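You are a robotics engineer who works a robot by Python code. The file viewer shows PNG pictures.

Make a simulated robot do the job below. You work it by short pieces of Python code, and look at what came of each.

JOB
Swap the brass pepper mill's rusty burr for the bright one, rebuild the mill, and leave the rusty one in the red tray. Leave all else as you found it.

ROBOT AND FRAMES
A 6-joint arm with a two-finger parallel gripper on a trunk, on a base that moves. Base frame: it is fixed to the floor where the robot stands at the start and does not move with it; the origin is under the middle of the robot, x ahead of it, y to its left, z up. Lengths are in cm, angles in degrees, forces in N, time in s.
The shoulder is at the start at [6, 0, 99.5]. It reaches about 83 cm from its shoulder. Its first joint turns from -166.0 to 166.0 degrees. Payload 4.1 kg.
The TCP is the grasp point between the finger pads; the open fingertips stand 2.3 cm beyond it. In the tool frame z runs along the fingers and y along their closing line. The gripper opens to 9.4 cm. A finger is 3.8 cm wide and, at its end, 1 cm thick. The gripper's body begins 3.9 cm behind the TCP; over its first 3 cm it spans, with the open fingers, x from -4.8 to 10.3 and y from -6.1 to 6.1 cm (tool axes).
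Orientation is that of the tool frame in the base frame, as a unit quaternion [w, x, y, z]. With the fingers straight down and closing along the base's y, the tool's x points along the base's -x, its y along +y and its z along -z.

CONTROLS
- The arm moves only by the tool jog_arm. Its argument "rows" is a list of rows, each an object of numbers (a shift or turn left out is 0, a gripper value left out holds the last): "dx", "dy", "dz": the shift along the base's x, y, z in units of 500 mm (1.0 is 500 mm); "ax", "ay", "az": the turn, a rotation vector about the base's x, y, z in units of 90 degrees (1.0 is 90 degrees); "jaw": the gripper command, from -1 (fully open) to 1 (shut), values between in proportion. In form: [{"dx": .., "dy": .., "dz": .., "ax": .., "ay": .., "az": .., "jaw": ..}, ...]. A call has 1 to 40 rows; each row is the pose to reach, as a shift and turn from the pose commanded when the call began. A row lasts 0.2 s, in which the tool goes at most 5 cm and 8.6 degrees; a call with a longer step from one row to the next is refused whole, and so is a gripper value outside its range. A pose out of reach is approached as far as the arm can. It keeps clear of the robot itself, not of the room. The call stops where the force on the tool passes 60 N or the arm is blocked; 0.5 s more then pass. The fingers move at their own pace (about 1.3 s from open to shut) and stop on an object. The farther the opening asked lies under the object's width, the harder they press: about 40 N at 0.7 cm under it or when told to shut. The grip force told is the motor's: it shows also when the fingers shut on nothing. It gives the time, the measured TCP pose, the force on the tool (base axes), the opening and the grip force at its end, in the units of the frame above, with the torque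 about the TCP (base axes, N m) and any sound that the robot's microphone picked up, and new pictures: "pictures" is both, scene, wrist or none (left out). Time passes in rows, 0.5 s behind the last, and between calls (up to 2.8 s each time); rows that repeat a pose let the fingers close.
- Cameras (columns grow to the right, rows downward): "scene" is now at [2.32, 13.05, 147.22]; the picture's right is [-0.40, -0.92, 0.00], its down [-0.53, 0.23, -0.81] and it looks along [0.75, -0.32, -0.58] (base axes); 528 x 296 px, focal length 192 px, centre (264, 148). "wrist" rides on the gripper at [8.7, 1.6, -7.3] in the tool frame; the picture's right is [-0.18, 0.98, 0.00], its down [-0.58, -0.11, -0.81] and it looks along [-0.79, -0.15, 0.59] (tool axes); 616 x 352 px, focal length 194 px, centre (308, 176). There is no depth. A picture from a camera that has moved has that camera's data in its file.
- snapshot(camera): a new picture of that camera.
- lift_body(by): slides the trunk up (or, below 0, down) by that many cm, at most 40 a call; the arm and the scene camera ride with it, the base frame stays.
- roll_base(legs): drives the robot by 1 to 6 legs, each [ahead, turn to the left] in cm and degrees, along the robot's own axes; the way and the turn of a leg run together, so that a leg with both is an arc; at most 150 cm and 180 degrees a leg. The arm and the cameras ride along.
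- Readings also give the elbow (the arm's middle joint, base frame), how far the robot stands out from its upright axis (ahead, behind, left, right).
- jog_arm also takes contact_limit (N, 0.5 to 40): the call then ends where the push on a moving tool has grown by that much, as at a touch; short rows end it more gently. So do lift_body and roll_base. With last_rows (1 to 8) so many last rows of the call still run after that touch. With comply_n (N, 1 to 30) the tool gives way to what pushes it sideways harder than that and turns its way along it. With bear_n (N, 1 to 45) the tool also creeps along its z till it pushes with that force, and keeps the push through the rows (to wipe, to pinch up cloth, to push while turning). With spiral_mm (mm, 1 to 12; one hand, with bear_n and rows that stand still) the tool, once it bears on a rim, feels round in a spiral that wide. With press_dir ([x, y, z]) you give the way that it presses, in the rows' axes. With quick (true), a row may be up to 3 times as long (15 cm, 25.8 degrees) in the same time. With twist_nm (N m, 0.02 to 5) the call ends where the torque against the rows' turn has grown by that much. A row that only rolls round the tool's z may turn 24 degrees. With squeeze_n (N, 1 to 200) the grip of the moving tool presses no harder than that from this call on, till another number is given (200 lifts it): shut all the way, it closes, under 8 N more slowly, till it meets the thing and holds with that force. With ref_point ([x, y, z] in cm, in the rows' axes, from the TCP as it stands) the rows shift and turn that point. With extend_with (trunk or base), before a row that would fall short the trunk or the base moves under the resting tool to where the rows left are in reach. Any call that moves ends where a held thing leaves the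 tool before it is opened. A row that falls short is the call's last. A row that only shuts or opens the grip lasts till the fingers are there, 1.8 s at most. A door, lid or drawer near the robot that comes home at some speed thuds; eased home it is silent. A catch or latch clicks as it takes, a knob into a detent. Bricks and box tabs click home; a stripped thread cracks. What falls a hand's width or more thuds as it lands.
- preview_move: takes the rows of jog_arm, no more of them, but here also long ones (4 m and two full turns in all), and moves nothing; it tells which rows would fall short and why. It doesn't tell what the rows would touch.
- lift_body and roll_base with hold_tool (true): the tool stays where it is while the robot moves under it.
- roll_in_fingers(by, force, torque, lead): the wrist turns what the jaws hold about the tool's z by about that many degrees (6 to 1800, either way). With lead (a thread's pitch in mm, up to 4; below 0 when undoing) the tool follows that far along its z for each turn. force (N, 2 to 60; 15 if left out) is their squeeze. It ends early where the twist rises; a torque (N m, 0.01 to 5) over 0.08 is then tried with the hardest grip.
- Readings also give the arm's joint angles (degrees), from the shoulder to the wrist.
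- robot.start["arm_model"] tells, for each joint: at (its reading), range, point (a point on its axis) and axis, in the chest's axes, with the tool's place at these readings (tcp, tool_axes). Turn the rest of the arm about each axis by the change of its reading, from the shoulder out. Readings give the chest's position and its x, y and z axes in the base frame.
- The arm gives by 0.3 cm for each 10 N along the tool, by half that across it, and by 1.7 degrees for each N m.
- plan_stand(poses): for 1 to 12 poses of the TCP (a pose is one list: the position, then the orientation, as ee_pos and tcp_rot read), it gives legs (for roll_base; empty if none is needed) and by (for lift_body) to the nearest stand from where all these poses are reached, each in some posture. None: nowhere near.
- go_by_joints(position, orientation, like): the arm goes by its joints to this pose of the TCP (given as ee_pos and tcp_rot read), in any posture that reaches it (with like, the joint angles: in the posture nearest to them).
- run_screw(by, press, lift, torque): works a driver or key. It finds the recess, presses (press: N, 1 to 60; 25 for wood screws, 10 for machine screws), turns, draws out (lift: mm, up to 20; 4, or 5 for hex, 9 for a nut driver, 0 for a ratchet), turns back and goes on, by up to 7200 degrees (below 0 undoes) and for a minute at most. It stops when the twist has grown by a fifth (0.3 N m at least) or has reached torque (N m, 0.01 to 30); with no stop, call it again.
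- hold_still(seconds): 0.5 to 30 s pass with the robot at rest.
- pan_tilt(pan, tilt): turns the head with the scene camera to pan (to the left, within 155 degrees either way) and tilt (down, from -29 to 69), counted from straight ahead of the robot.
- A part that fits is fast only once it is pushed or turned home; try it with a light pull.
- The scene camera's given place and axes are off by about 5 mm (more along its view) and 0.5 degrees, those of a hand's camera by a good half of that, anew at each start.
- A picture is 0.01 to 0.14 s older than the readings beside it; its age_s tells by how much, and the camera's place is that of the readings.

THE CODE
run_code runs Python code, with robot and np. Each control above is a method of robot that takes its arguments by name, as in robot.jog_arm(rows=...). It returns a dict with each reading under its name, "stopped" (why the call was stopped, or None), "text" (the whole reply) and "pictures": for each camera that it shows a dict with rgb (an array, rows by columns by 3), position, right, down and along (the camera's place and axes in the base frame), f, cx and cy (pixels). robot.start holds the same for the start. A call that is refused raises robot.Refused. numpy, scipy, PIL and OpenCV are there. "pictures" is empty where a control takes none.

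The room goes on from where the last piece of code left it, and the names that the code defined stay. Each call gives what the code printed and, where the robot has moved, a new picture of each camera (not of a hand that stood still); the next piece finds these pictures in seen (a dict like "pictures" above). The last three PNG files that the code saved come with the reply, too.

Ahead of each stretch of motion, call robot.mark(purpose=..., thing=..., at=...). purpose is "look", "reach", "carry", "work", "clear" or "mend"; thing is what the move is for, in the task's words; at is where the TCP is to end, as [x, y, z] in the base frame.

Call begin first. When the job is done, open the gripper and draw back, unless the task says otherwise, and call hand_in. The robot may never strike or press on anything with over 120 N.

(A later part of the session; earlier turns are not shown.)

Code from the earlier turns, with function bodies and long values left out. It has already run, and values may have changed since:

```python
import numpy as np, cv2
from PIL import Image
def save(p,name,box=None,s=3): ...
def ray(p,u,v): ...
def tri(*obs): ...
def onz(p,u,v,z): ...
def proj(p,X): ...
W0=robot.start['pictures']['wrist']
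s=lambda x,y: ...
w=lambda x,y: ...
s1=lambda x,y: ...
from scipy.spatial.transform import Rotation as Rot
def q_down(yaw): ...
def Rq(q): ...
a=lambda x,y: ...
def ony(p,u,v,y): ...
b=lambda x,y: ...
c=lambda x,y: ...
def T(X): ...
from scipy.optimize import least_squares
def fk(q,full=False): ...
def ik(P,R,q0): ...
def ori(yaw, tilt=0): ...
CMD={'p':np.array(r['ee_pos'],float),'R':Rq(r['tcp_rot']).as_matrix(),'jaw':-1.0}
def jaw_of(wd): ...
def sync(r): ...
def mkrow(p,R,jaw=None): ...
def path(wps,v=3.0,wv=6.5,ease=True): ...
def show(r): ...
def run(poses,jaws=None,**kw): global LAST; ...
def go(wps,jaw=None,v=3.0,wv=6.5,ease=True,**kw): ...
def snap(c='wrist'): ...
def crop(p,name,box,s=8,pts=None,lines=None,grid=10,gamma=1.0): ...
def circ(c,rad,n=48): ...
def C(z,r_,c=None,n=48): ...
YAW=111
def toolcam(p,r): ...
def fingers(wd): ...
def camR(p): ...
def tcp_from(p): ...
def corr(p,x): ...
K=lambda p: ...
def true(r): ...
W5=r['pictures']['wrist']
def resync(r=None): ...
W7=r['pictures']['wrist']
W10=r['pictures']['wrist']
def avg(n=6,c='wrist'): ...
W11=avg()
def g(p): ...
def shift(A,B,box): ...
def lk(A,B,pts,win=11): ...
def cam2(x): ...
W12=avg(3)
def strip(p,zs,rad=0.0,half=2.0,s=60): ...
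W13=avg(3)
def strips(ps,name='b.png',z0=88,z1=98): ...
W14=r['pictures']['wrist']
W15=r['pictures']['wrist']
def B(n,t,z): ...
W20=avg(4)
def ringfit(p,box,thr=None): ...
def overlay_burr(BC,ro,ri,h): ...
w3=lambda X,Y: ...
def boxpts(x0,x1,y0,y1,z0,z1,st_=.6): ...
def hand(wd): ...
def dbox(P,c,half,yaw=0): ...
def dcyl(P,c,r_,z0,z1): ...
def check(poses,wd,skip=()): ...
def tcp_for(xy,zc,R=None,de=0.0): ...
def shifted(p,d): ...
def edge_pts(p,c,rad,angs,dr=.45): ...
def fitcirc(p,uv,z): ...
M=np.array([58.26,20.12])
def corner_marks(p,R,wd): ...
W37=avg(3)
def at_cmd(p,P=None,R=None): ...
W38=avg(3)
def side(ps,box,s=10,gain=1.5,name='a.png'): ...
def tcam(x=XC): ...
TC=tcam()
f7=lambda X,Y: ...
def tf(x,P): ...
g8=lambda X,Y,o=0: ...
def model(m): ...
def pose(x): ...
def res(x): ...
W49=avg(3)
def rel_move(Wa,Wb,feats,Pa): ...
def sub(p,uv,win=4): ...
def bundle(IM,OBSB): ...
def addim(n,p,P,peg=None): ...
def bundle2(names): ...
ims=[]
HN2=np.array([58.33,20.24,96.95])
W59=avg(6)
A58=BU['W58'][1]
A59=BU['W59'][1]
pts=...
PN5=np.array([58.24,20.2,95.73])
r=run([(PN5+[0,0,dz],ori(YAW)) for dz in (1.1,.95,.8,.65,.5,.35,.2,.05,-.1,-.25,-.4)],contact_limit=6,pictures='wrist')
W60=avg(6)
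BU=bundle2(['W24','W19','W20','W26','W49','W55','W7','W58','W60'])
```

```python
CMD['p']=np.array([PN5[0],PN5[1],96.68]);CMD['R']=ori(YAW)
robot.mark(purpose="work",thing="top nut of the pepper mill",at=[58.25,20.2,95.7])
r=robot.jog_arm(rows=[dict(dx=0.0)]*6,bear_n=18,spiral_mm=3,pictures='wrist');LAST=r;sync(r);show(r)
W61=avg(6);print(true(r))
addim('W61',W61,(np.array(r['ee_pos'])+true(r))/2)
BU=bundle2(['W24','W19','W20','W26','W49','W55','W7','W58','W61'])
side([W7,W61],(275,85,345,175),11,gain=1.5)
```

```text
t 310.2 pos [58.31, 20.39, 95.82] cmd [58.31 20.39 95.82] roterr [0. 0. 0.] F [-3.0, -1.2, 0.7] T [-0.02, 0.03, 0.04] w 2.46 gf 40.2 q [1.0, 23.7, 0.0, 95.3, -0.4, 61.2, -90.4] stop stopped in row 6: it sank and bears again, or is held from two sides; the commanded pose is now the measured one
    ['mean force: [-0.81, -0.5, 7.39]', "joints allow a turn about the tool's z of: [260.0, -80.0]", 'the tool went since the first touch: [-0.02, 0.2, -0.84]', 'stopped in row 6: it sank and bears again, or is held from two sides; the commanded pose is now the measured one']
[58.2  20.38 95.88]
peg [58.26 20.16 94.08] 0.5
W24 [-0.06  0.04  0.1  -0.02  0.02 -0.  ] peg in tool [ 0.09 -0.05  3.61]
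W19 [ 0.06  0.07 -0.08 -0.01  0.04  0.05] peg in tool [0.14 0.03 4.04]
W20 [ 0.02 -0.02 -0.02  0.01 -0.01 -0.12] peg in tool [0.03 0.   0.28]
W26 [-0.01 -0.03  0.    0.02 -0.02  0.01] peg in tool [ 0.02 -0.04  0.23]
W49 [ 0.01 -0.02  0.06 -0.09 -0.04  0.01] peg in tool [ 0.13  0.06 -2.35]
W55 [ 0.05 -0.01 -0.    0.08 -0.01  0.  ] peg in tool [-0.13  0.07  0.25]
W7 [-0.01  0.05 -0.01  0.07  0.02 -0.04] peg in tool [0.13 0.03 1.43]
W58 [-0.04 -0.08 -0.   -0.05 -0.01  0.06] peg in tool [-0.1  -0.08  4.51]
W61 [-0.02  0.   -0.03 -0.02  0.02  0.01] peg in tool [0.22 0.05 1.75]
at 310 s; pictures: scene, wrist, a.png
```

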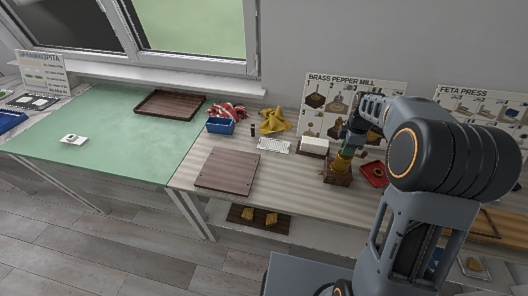

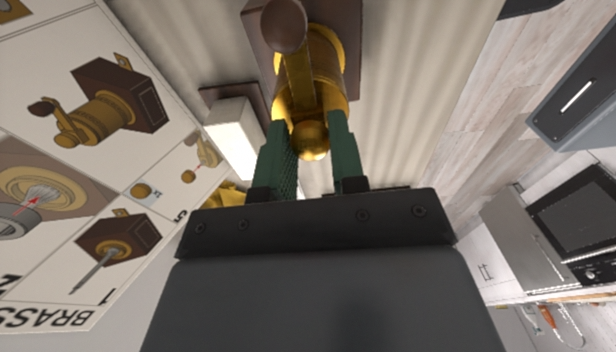

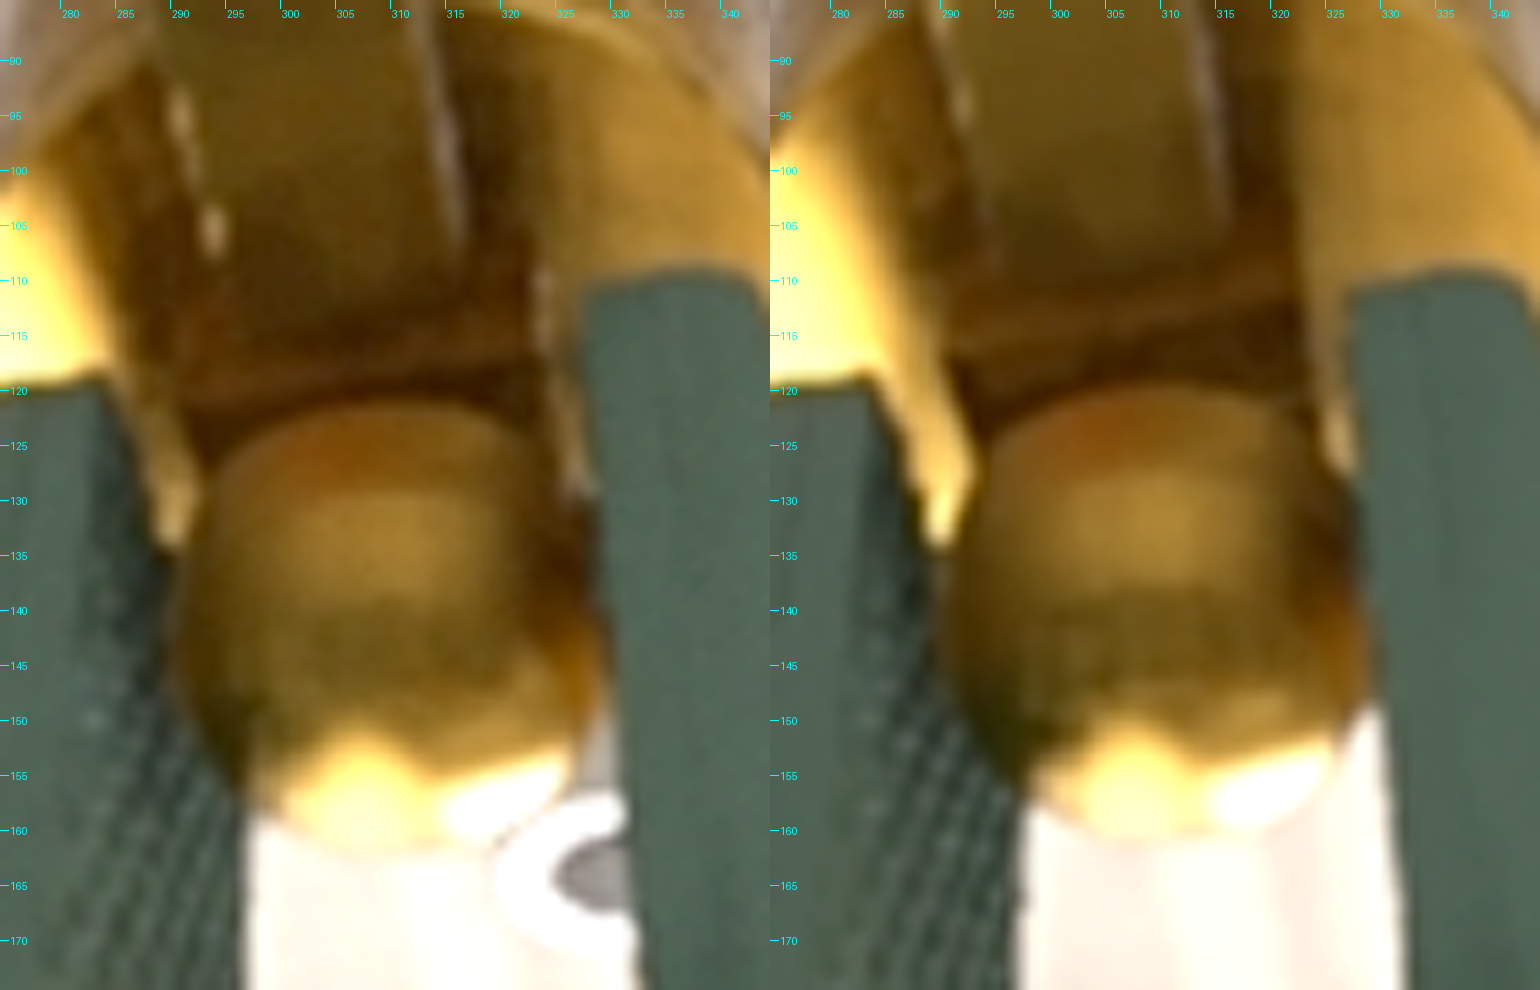

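```python
P6=np.array([58.25,20.38,95.85]);CMD['p']=P6.copy();CMD['R']=ori(YAW)
P6=P6+[-0.04,-0.02,0]
r=run([(P6+[0,0,dz],ori(YAW)) for dz in (-.3,-.6,-.85,-1.05,-1.2,-1.2,-1.2)],pictures='wrist')
W62=avg(6);print(true(r))
addim('W62',W62,(np.array(r['ee_pos'])+true(r))/2)
BU=bundle2(['W24','W19','W20','W26','W49','W55','W7','W61','W62'])
side([W61,W62],(275,85,345,175),11,gain=1.5)
```

```text
t 311.7 pos [58.18, 20.33, 95.51] cmd [58.21 20.36 94.65] roterr [-0.42 -0.41  0.35] F [-1.7, -1.3, 19.4] T [-0.07, 0.03, 0.02] w 2.46 gf 39.9 q [0.9, 23.8, 0.0, 95.8, -0.6, 60.2, -90.3] stop None
    ['mean force: [-2.02, -1.53, 20.8]', "joints allow a turn about the tool's z of: [260.0, -80.0]"]
[58.17 20.32 95.55]
peg [58.26 20.14 94.08] 0.5
W24 [-0.07  0.02  0.09 -0.04  0.01  0.  ] peg in tool [ 0.1  -0.05  3.6 ]
W19 [ 0.05  0.06 -0.09 -0.03  0.03  0.06] peg in tool [0.15 0.03 4.03]
W20 [ 0.01 -0.04 -0.02  0.   -0.   -0.13] peg in tool [0.03 0.   0.28]
W26 [-0.01 -0.04  0.    0.01 -0.02  0.  ] peg in tool [ 0.03 -0.04  0.23]
W49 [ 0.   -0.03  0.06 -0.11 -0.03  0.01] peg in tool [ 0.14  0.06 -2.35]
W55 [ 0.05 -0.03 -0.    0.06 -0.   -0.  ] peg in tool [-0.12  0.07  0.25]
W7 [-0.02  0.03 -0.01  0.05  0.02 -0.04] peg in tool [0.14 0.04 1.42]
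W61 [-0.02 -0.01 -0.03 -0.03  0.02  0.01] peg in tool [0.22 0.05 1.74]
W62 [ 0.02  0.04  0.02  0.07 -0.04  0.06] peg in tool [0.23 0.03 1.48]
at 312 s; pictures: scene, wrist, a.png
```

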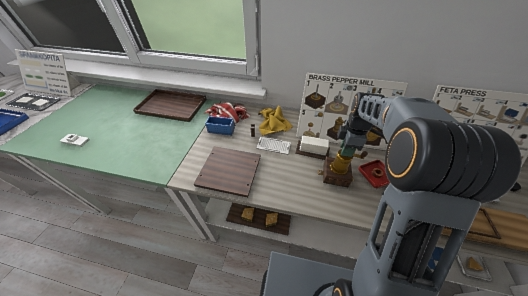

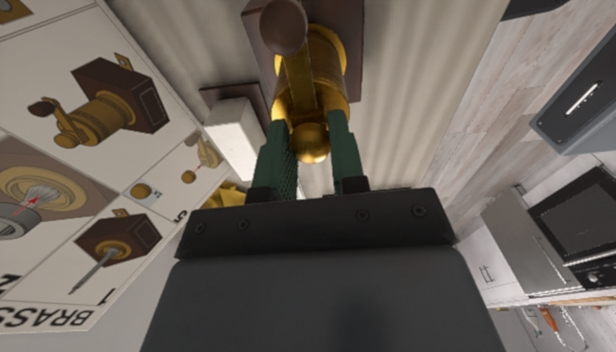

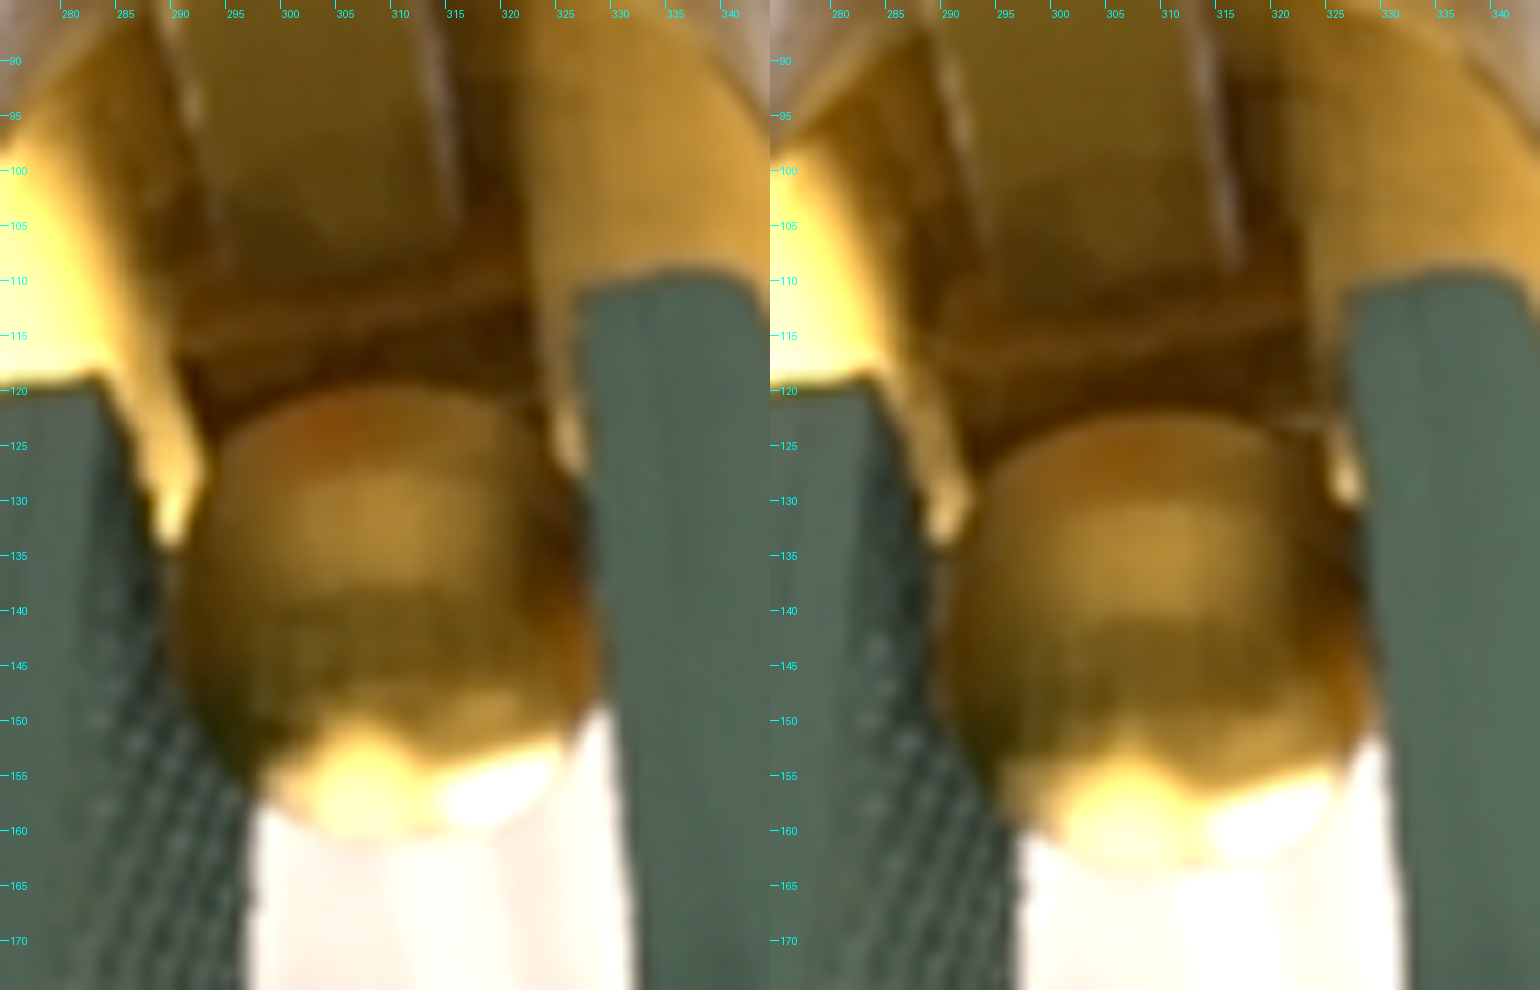

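```python
AXP=np.array([58.32,20.11,95.8])
ps=[(np.array([58.21,20.36,95.1]),ori(YAW)),(np.array([58.21,20.36,95.5]),ori(YAW)),(np.array([58.21,20.36,95.5]),ori(YAW)),(AXP,ori(YAW)),(AXP,ori(YAW)),(AXP,ori(YAW)),(AXP,ori(YAW)),(AXP,ori(YAW))]
r=run(ps,[None,None,jaw_of(3.3),jaw_of(3.3),jaw_of(3.3),1.0,1.0,1.0],pictures='wrist');W63=avg(4)
def nutz(p,label=''):
    """height of the nut's near lower edge, from the plate's rim in the same picture"""
    A=K(p);t,Rr=tcp_from(p);az=np.degrees(np.arctan2(Rr[1,0],Rr[0,0]))
    uv=edge_pts(A,[*M,83.75],3.39,az+np.r_[-95:95:4]);Pz=np.array([onz(A,u,v,83.75)[:2] for u,v in uv])
    o=least_squares(lambda x:np.linalg.norm(Pz-x,axis=1)-3.41,M,loss='cauchy',f_scale=.03)
    G=g(p)[:,306:315].mean(1);d=np.gradient(G);i=np.argmax(d[115:131])+115;v=i+.5*(d[i-1]-d[i+1])/(d[i-1]-2*d[i]+d[i+1])
    o_,d_=ray(A,310,v);f=lambda s_:np.linalg.norm((o_+d_*s_)[:2]-o.x)-1.25
    from scipy.optimize import brentq
    s0=-(o_[:2]-o.x)@d_[:2]/(d_[:2]@d_[:2]);s_=brentq(f,5,s0);print(label,'axis',o.x.round(2),'v',round(v,1),'z',round((o_+d_*s_)[2],2))
for n,p in(('W7',W7),('W10',W10),('W11',W11),('W12',W12),('W13',W13),('W14',W14),('W61',W61),('W62',W62),('W63',W63)): nutz(p,n)
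side([W62,W63],(275,85,345,175),11,gain=1.5)
```

```text
t 314.3 pos [58.36, 20.23, 95.66] cmd [58.32 20.11 95.8 ] roterr [-0.76  0.11  0.35] F [-1.1, -1.0, 0.3] T [-0.01, 0.04, 0.04] w 2.46 gf 40.0 q [1.1, 23.9, 0.0, 95.3, -0.6, 61.3, -90.5] stop None
    ['mean force: [-1.46, -0.65, 0.45]', "joints allow a turn about the tool's z of: [260.0, -80.0]"]
W7 axis [58.25 20.21] v 121.2 z 93.34
W10 axis [58.14 20.06] v 121.1 z 93.32
W11 axis [58.2  20.08] v 124.0 z 93.49
W12 axis [58.41 20.19] v 123.0 z 93.53
W13 axis [58.5  20.24] v 122.7 z 93.65
W14 axis [58.47 20.03] v 127.6 z 93.68
W61 axis [58.27 20.27] v 119.7 z 93.62
W62 axis [58.25 20.16] v 122.2 z 93.58
W63 axis [58.25 20.27] v 123.1 z 93.6
at 314 s; pictures: scene, wrist, a.png
```

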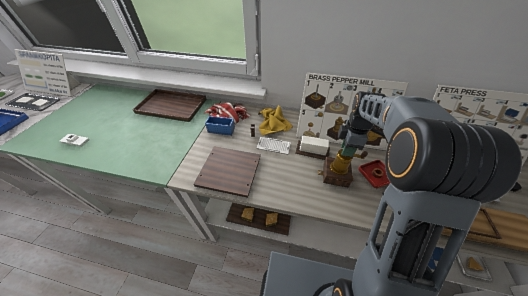

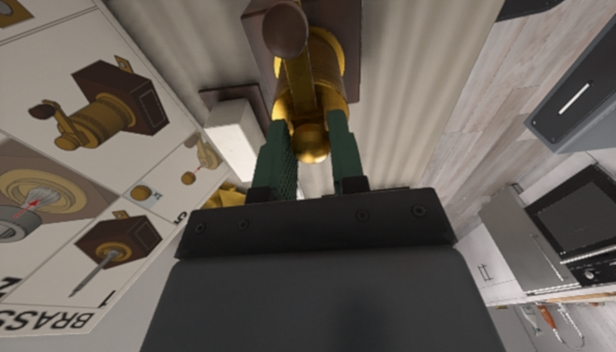

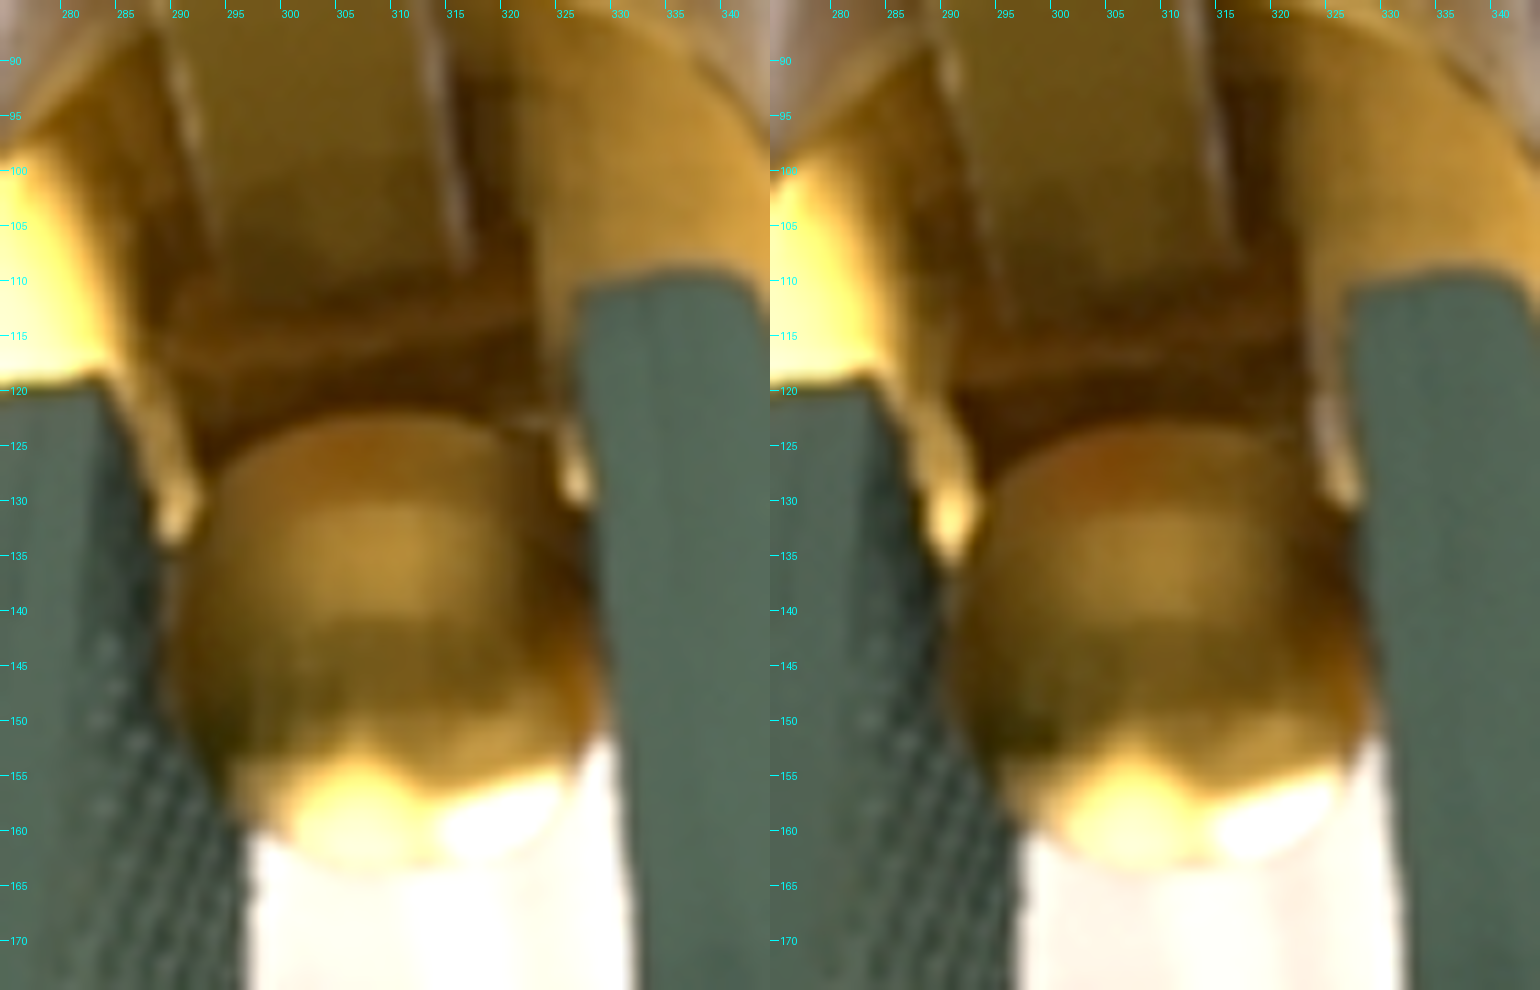

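```python
t_,R_=tcp_from(W63);CMD['p']=np.array([58.31,20.22,95.72]);CMD['R']=R_
AXT=np.array([58.32,20.11])
def turn_rows(y0,y1,step=16,off=0.1,z=None,jaw=None):
    n=int(np.ceil(abs(y1-y0)/step));ys=y0+(y1-y0)*np.r_[.4/n,np.arange(1,n+1)/n];rows=[]
    for y in ys:
        R=ori(y);p=np.r_[AXT-off*R[:2,0],CMD['p'][2] if z is None else z];row=mkrow(p,R,jaw)
        rv=np.array([row['ax'],row['ay'],row['az']])*90;ang=np.linalg.norm(rv)
        if abs(y-y0)>180 and ang>1: rv=rv/ang*(ang-360)      # keep the turn going the same way past a half turn
        row.update(ax=float(rv[0]/90),ay=float(rv[1]/90),az=float(rv[2]/90));rows.append(row)
    return rows
rows=turn_rows(111,-139)
print([round(x['az']*90) for x in rows]);print(robot.preview_move(rows=rows)['text'])
```

```text
[-7, -16, -32, -47, -63, -78, -94, -110, -125, -141, -157, -172, -188, -203, -219, -235, -250]
every row is in reach
at 314 s; pictures: scene, wrist
```

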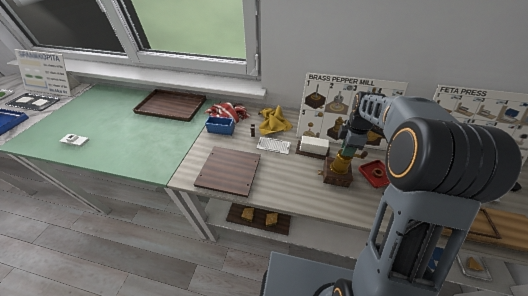

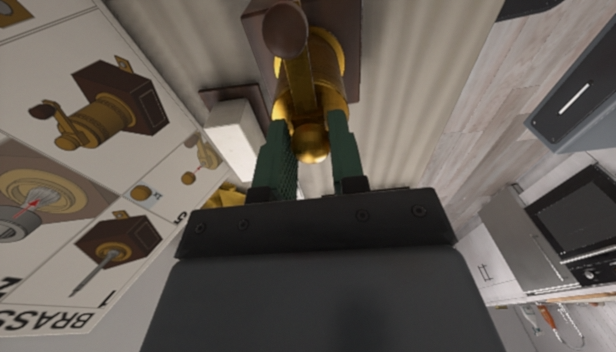

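```python
try:
    r=robot.jog_arm(rows=rows,bear_n=7,twist_nm=0.17,pictures='wrist')
except robot.Refused as e:
    print('refused',e);rows=turn_rows(111,-139,step=8);r=robot.jog_arm(rows=rows,bear_n=7,twist_nm=0.17,pictures='wrist')
LAST=r;sync(r);show(r);W64=avg(4);print(true(r),(Rot.from_matrix(CMD['R'])*Rot.from_quat([0,1,0,0]).inv()).as_euler('zyx',degrees=True).round(1))
nutz(W64,'W64')
side([W63,W64],(265,75,355,175),8,gain=1.5)
```

```text
t 318.2 pos [58.33, 19.93, 95.65] cmd [58.33 19.93 95.65] roterr [0. 0. 0.] F [-3.4, -3.1, 6.7] T [0.0, -0.01, 0.03] w 2.46 gf 40.4 q [1.7, 23.7, 0.0, 95.7, 0.2, 60.9, 158.9] stop None
    ["joints allow a turn about the tool's z of: [10.0, -330.0]"]
[58.32 20.03 95.71] [-1.389e+02  4.000e-01  1.000e-01]
W64 axis [58.27 20.07] v 123.2 z 93.61
at 318 s; pictures: scene, wrist, a.png
```

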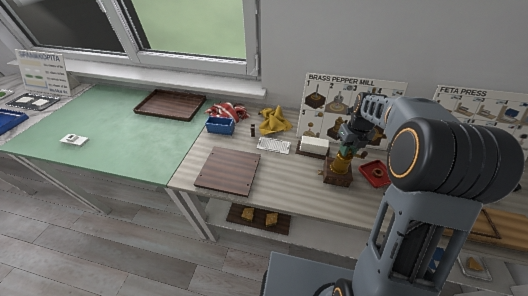

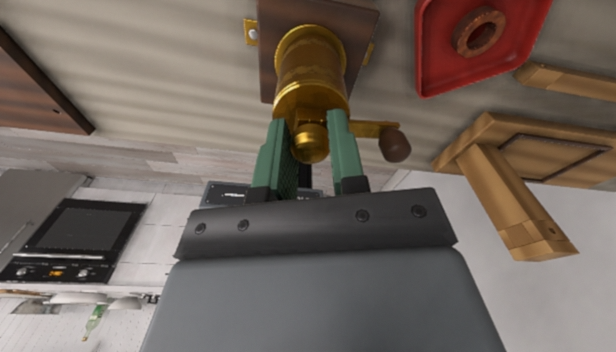

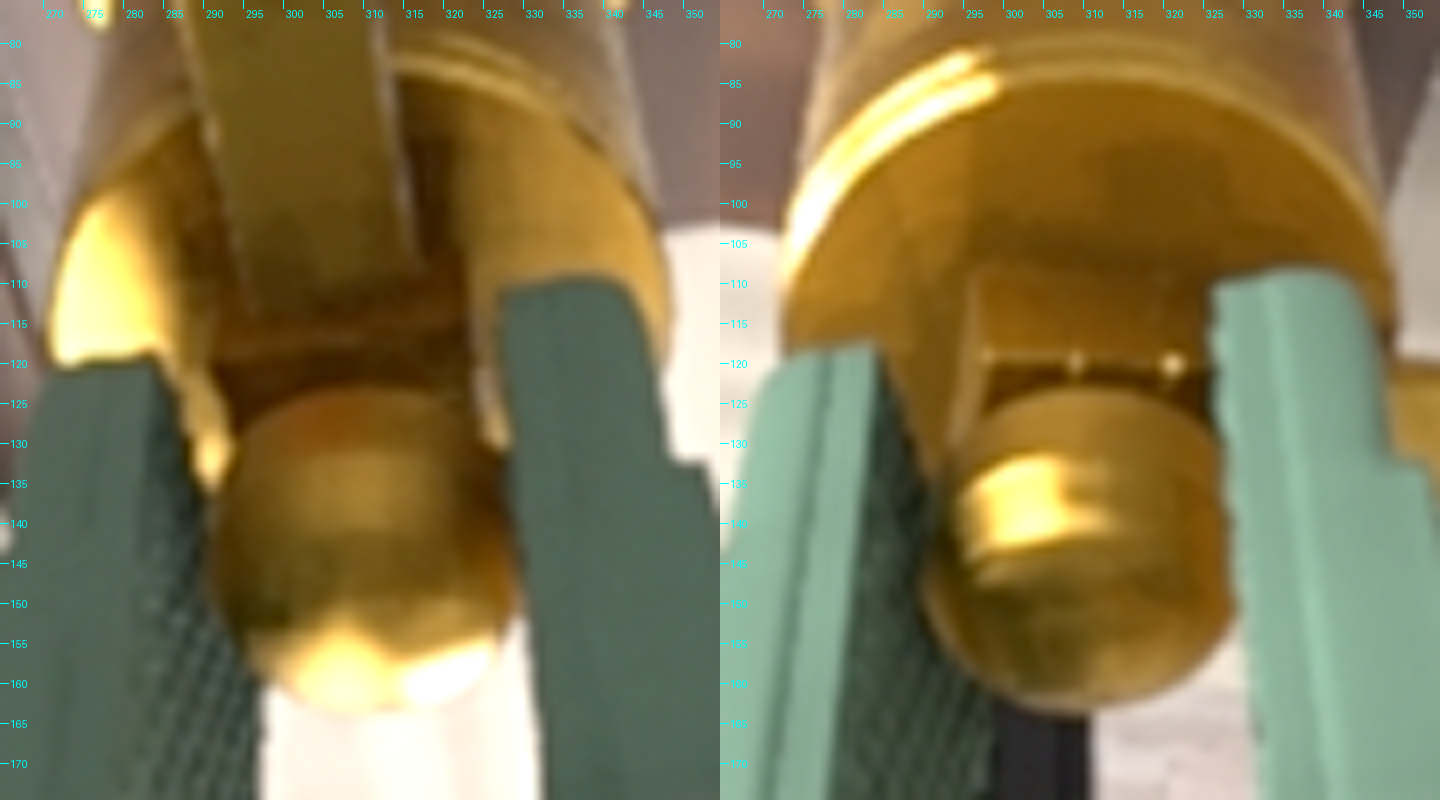

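```python
def yaw_now(): return float((Rot.from_matrix(CMD['R'])*Rot.from_quat([0,1,0,0]).inv()).as_euler('zyx',degrees=True)[0])
def back_stroke(y0,y1,p_cmd,zfree):
    CMD['p']=np.array(p_cmd,float);CMD['R']=ori(y0)
    p=np.r_[AXT,zfree];pr=np.r_[CMD['p'][:2],zfree]
    rows=[mkrow(pr,ori(y0)),mkrow(pr,ori(y0),jaw_of(3.5))]+turn_rows(y0,y1,step=22,off=0,z=zfree,jaw=jaw_of(3.5))
    last=dict(rows[-1]);last['jaw']=1.0;rows+= [dict(rows[-1]),last,last]
    r=robot.jog_arm(rows=rows,pictures='wrist');CMD['p']=p;CMD['R']=ori(y1);show(r);return r
pc=np.r_[AXT-0.1*ori(-139)[:2,0],95.68-0.25]
AXT=AXT+[-0.03,-0.03]
r=back_stroke(-139,186,pc,95.7);LAST=r;W65=avg(3);print(true(r));nutz(W65,'W65')
```

```text
t 323.5 pos [58.26, 19.89, 95.51] cmd [58.29 20.08 95.7 ] roterr [ 0.22  0.24 -0.04] F [-0.2, -3.1, 0.1] T [-0.03, 0.02, 0.05] w 2.48 gf 40.4 q [1.6, 23.7, 0.0, 95.7, 0.2, 60.8, -165.9] stop None
    ['mean force: [0.27, -1.45, 0.05]', "joints allow a turn about the tool's z of: [330.0, 0.0]"]
[58.24 20.08 95.61]
W65 axis [58.15 20.1 ] v 124.6 z 93.56
at 324 s; pictures: scene, wrist
```

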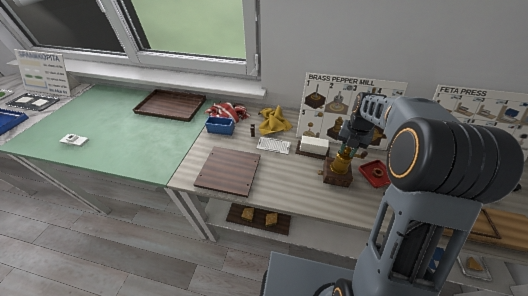

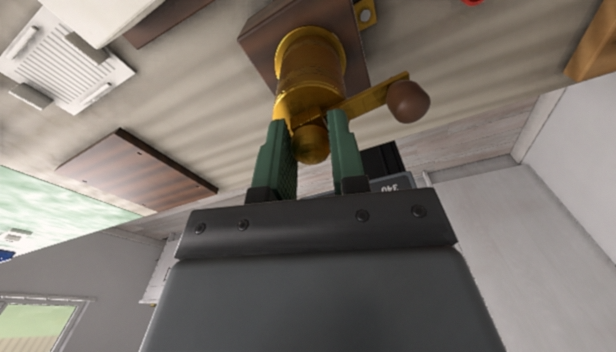

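```python
def fwd_stroke(y0,y1,tw=0.17,step=16):
    rows=turn_rows(y0,y1,step=step,off=0)
    r=robot.jog_arm(rows=rows,bear_n=7,twist_nm=tw,pictures='wrist');sync(r);show(r);print(true(r),'yaw',round(yaw_now(),1));return r
r=fwd_stroke(186,-139);LAST=r;W66=avg(4);nutz(W66,'W66')
side([W64,W66],(265,75,355,175),8,gain=1.5)
for n,bx in dict(rim=(290,76,330,92),hub=(296,114,324,122),plate=(290,20,330,36)).items(): print(n,shift(g(W64),g(W66),bx))
```

```text
t 328.4 pos [58.38, 19.97, 95.41] cmd [58.38 19.97 95.41] roterr [0. 0. 0.] F [1.8, -2.9, 5.9] T [-0.03, 0.09, 0.06] w 2.46 gf 39.8 q [1.5, 23.8, 0.0, 95.8, -0.1, 60.5, 159.2] stop None
    ["joints allow a turn about the tool's z of: [10.0, -330.0]"]
[58.3  20.05 95.48] yaw -138.9
W66 axis [58.25 20.02] v 125.0 z 93.5
rim [0.93 0.6  2.4 ]
hub [0.83 0.   2.3 ]
plate [0.99 0.   2.  ]
at 328 s; pictures: scene, wrist, a.png
```

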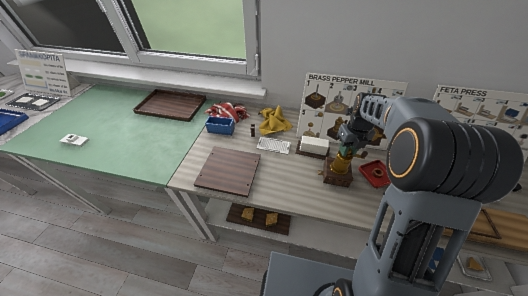

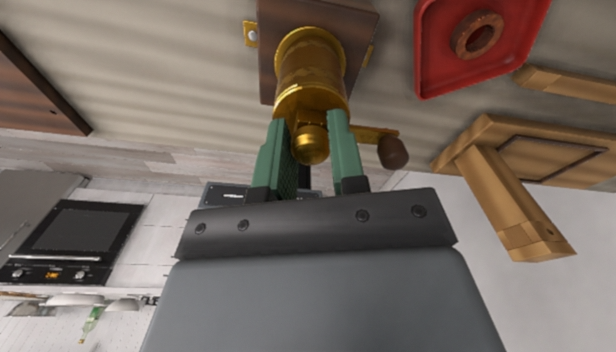

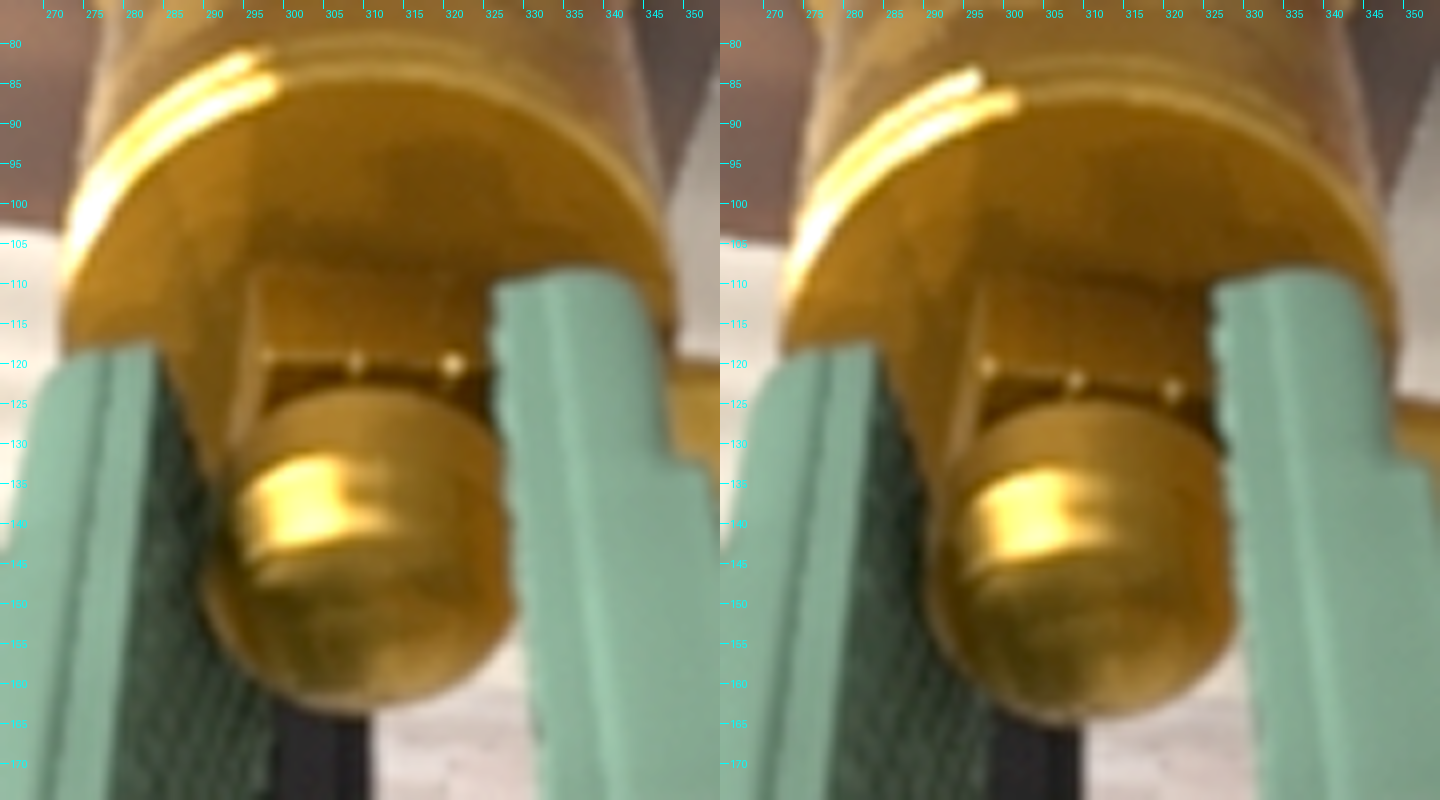

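```python
r=back_stroke(-139,186,np.r_[AXT,95.45-0.22],95.68);LAST=r;W67=avg(3);print(true(r));nutz(W67,'W67')
r=fwd_stroke(186,-139);LAST=r;W68=avg(4);nutz(W68,'W68')
side([W66,W68],(265,75,355,175),8,gain=1.5)
```

```text
t 333.7 pos [58.25, 20.02, 95.51] cmd [58.29 20.08 95.68] roterr [ 0.1   0.35 -0.04] F [0.5, -2.4, 0.3] T [0.05, 0.01, 0.04] w 2.48 gf 40.7 q [1.5, 23.7, 0.0, 95.7, 0.1, 60.9, -165.9] stop None
    ['mean force: [-0.14, -0.52, 0.15]', "joints allow a turn about the tool's z of: [330.0, 0.0]"]
[58.29 20.02 95.67]
W67 axis [58.17 20.05] v 124.2 z 93.54
t 338.6 pos [58.3, 19.98, 95.35] cmd [58.3  19.98 95.35] roterr [0. 0. 0.] F [1.2, -1.7, 5.5] T [-0.03, 0.05, 0.02] w 2.48 gf 39.9 q [1.5, 23.7, 0.0, 95.9, 0.0, 60.4, 159.2] stop None
    ["joints allow a turn about the tool's z of: [10.0, -330.0]"]
[58.37 19.98 95.51] yaw -139.0
W68 axis [58.3  19.95] v 124.4 z 93.44
at 339 s; pictures: scene, wrist, a.png
```

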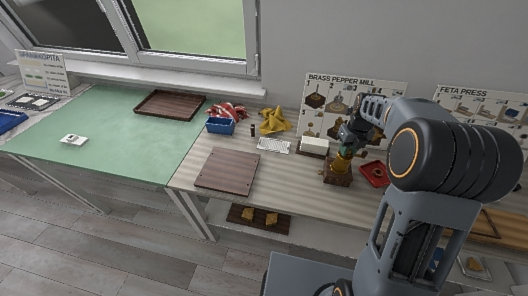

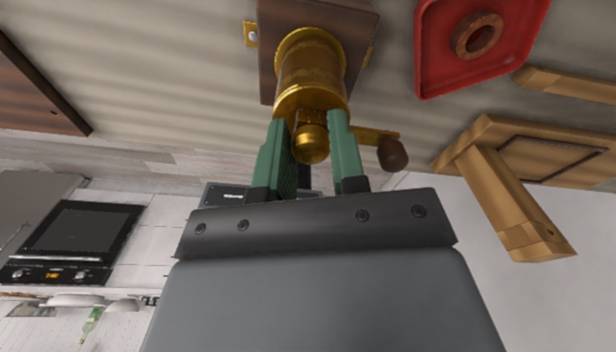

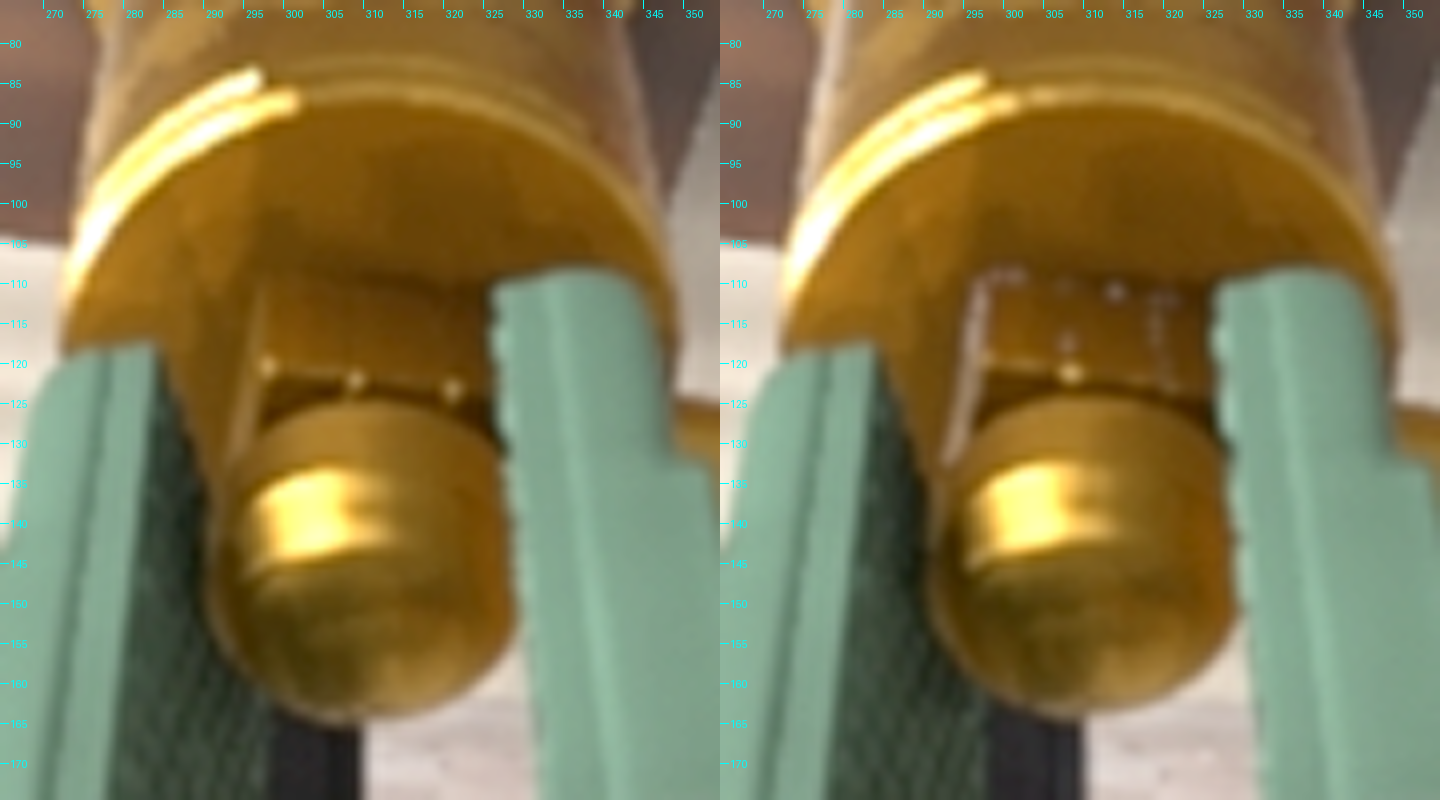

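```python
r=back_stroke(-139,186,np.r_[AXT,95.43-0.22],95.68);LAST=r;W69=avg(3);print(true(r));nutz(W69,'W69')
r=fwd_stroke(186,-139);LAST=r;W70=avg(4);nutz(W70,'W70')
side([W68,W70],(265,75,355,175),8,gain=1.5)
```

```text
t 343.9 pos [58.23, 20.02, 95.62] cmd [58.29 20.08 95.68] roterr [0.1  0.35 0.31] F [-0.2, -1.1, 0.0] T [0.01, -0.01, 0.01] w 2.48 gf 40.1 q [1.6, 23.8, 0.0, 95.5, 0.1, 61.0, -166.1] stop None
    ['mean force: [-0.02, -0.62, 0.02]', "joints allow a turn about the tool's z of: [330.0, 0.0]"]
[58.34 20.03 95.69]
W69 axis [58.2  20.04] v 123.3 z 93.45
t 347.5 pos [58.41, 20.03, 95.64] cmd [58.41 20.03 95.64] roterr [0. 0. 0.] F [1.2, 0.4, -0.3] T [-0.04, -0.02, -0.09] w 2.47 gf 39.7 q [1.5, 23.5, 0.0, 96.0, -0.2, 60.2, 32.8] stop stopped in row 15: the torque grew by the amount asked; the commanded pose is now the measured one
    ["joints allow a turn about the tool's z of: [140.0, -200.0]", 'stopped in row 15: the torque grew by the amount asked; the commanded pose is now the measured one']
[58.37 20.01 95.62] yaw -12.4
W70 axis [58.52 19.98] v 123.2 z 93.36
at 347 s; pictures: scene, wrist, a.png
```

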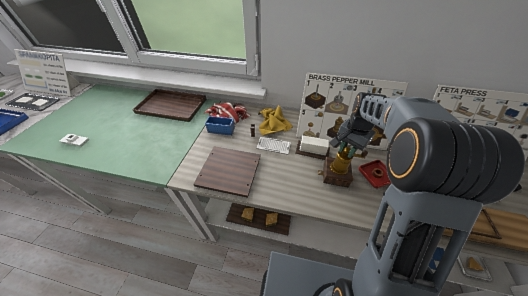

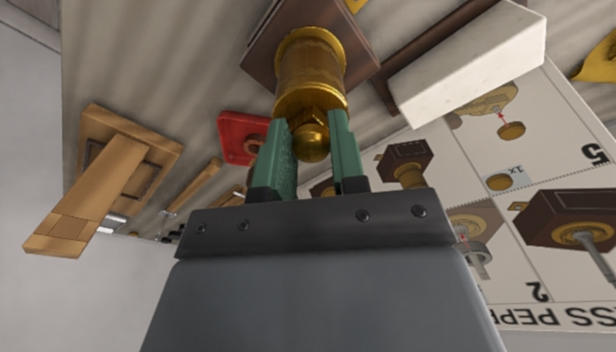

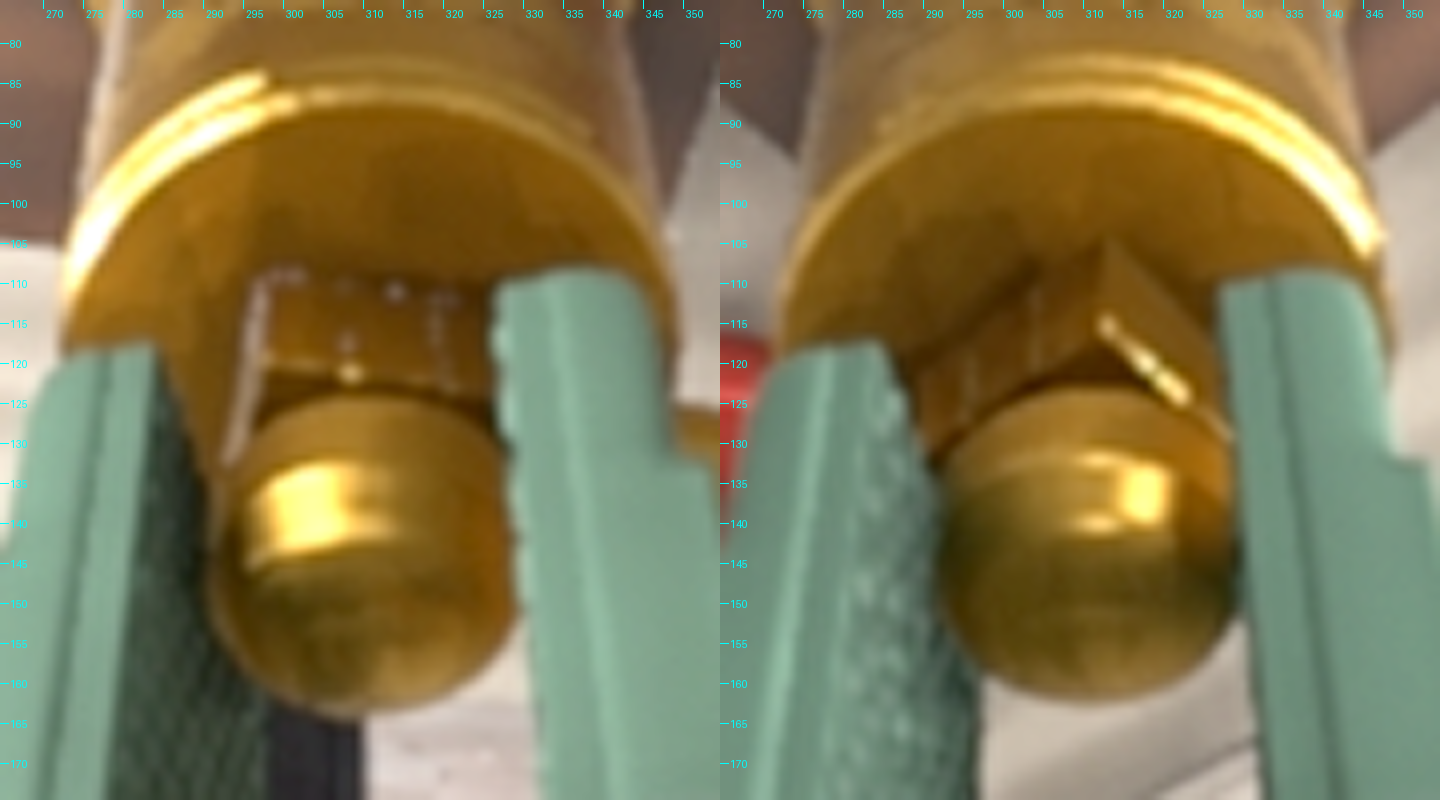

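```python
y0=yaw_now();p0=CMD['p'].copy();R0=CMD['R'].copy();tot=0
def Rz(a_): return Rot.from_euler('z',a_,degrees=True).as_matrix()
for k in range(5):
    ps=[(p0+[0,0,-0.08],Rz(-(tot+a_))@R0) for a_ in (2.5,5,7.5,10)]
    r=run(ps);tot+=10
    if r['ft_torque'][2]>0.16 or r['stopped']: break
print(tot);W71=avg(4);nutz(W71,'W71')
side([W70,W71],(265,75,355,175),8,gain=1.5)
```

```text
t 348.5 pos [58.41, 20.03, 95.62] cmd [58.41 20.03 95.56] roterr [0.06 0.09 0.5 ] F [-2.3, -1.8, 3.3] T [0.01, 0.03, 0.21] w 2.46 gf 39.6 q [1.4, 23.7, 0.0, 95.9, -0.4, 60.2, 42.4] stop None
    ["joints allow a turn about the tool's z of: [130.0, -210.0]"]
10
W71 axis [58.46 20.01] v 123.4 z 93.36
at 348 s; pictures: scene, wrist, a.png
```

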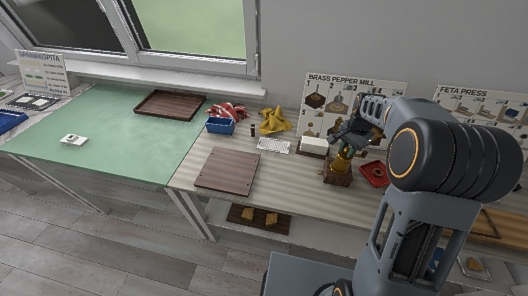

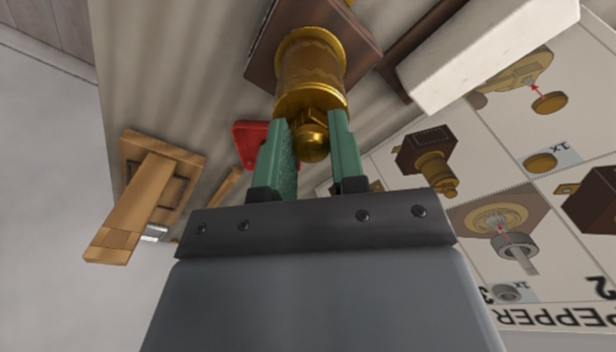

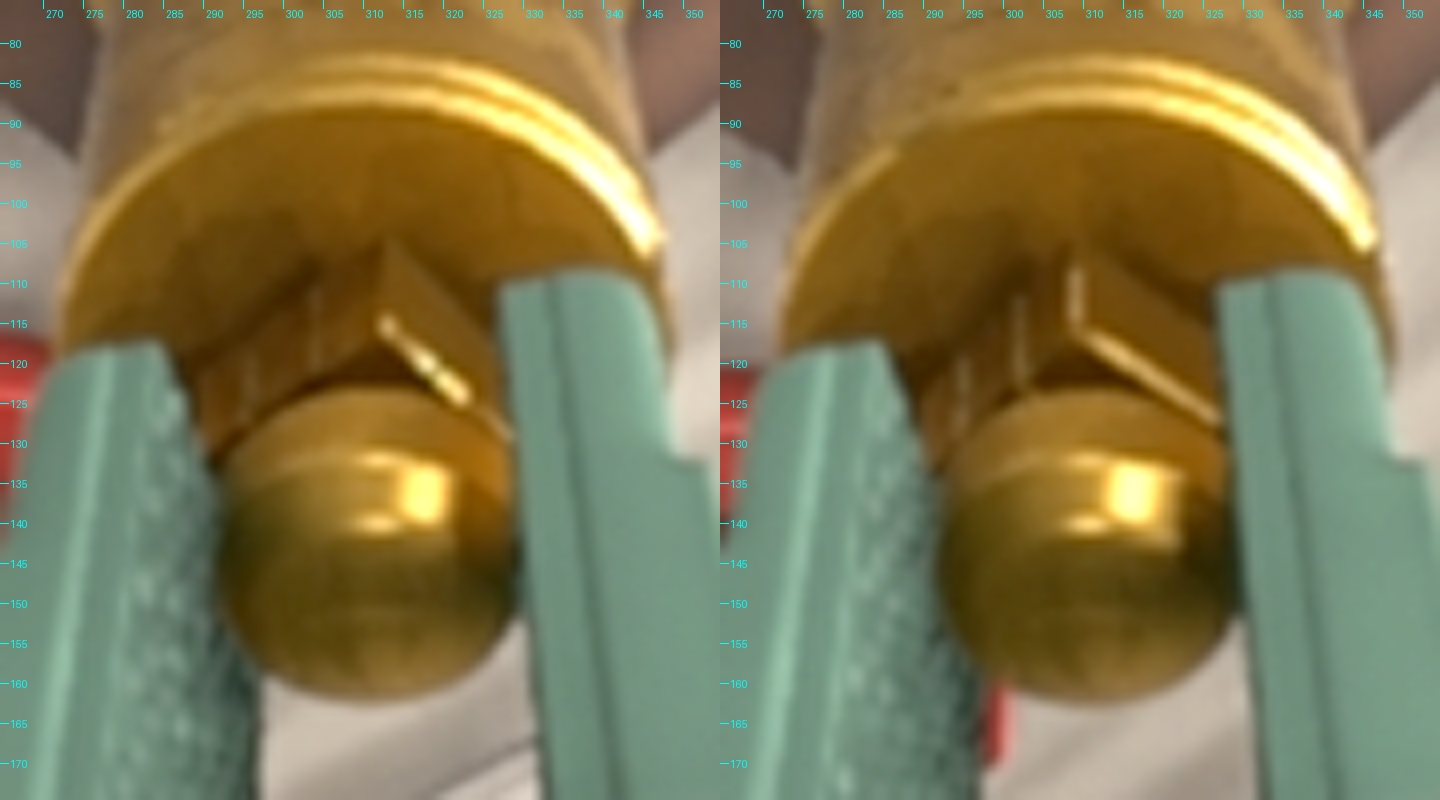

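```python
ps=[(p0+[-.03,-.02,-0.02],Rz(-(tot+a_))@R0) for a_ in (2.5,5,7.5,7.5,7.5)]
r=run(ps);tot+=7.5;T1=r['ft_torque'][2]
Rf=Rz(-tot+0.3)@R0
r=run([(p0+[-.03,-.02,dz],Rf) for dz in (.2,.4,.4,.4)],pictures='wrist');W72=avg(4);nutz(W72,'W72');print(true(r))
```

```text
t 349.5 pos [58.39, 20.04, 95.62] cmd [58.38 20.01 95.62] roterr [-0.02  0.1   0.47] F [0.5, -0.4, -0.1] T [-0.01, 0.01, 0.22] w 2.47 gf 40.0 q [1.4, 23.6, 0.0, 95.9, -0.4, 60.3, 49.9] stop None
    ['mean force: [0.08, -0.77, 0.05]', "joints allow a turn about the tool's z of: [120.0, -220.0]"]
t 350.4 pos [58.4, 20.04, 95.62] cmd [58.38 20.01 96.04] roterr [0.12 0.18 0.06] F [-1.8, 0.1, -10.3] T [0.02, -0.05, -0.01] w 2.47 gf 40.4 q [1.4, 23.5, 0.0, 96.0, -0.4, 60.3, 50.0] stop None
    ['mean force: [-0.18, -0.56, -10.6]', "joints allow a turn about the tool's z of: [120.0, -220.0]"]
W72 axis [58.38 20.1 ] v 123.7 z 93.37
[58.23 20.15 95.59]
at 350 s; pictures: scene, wrist
```

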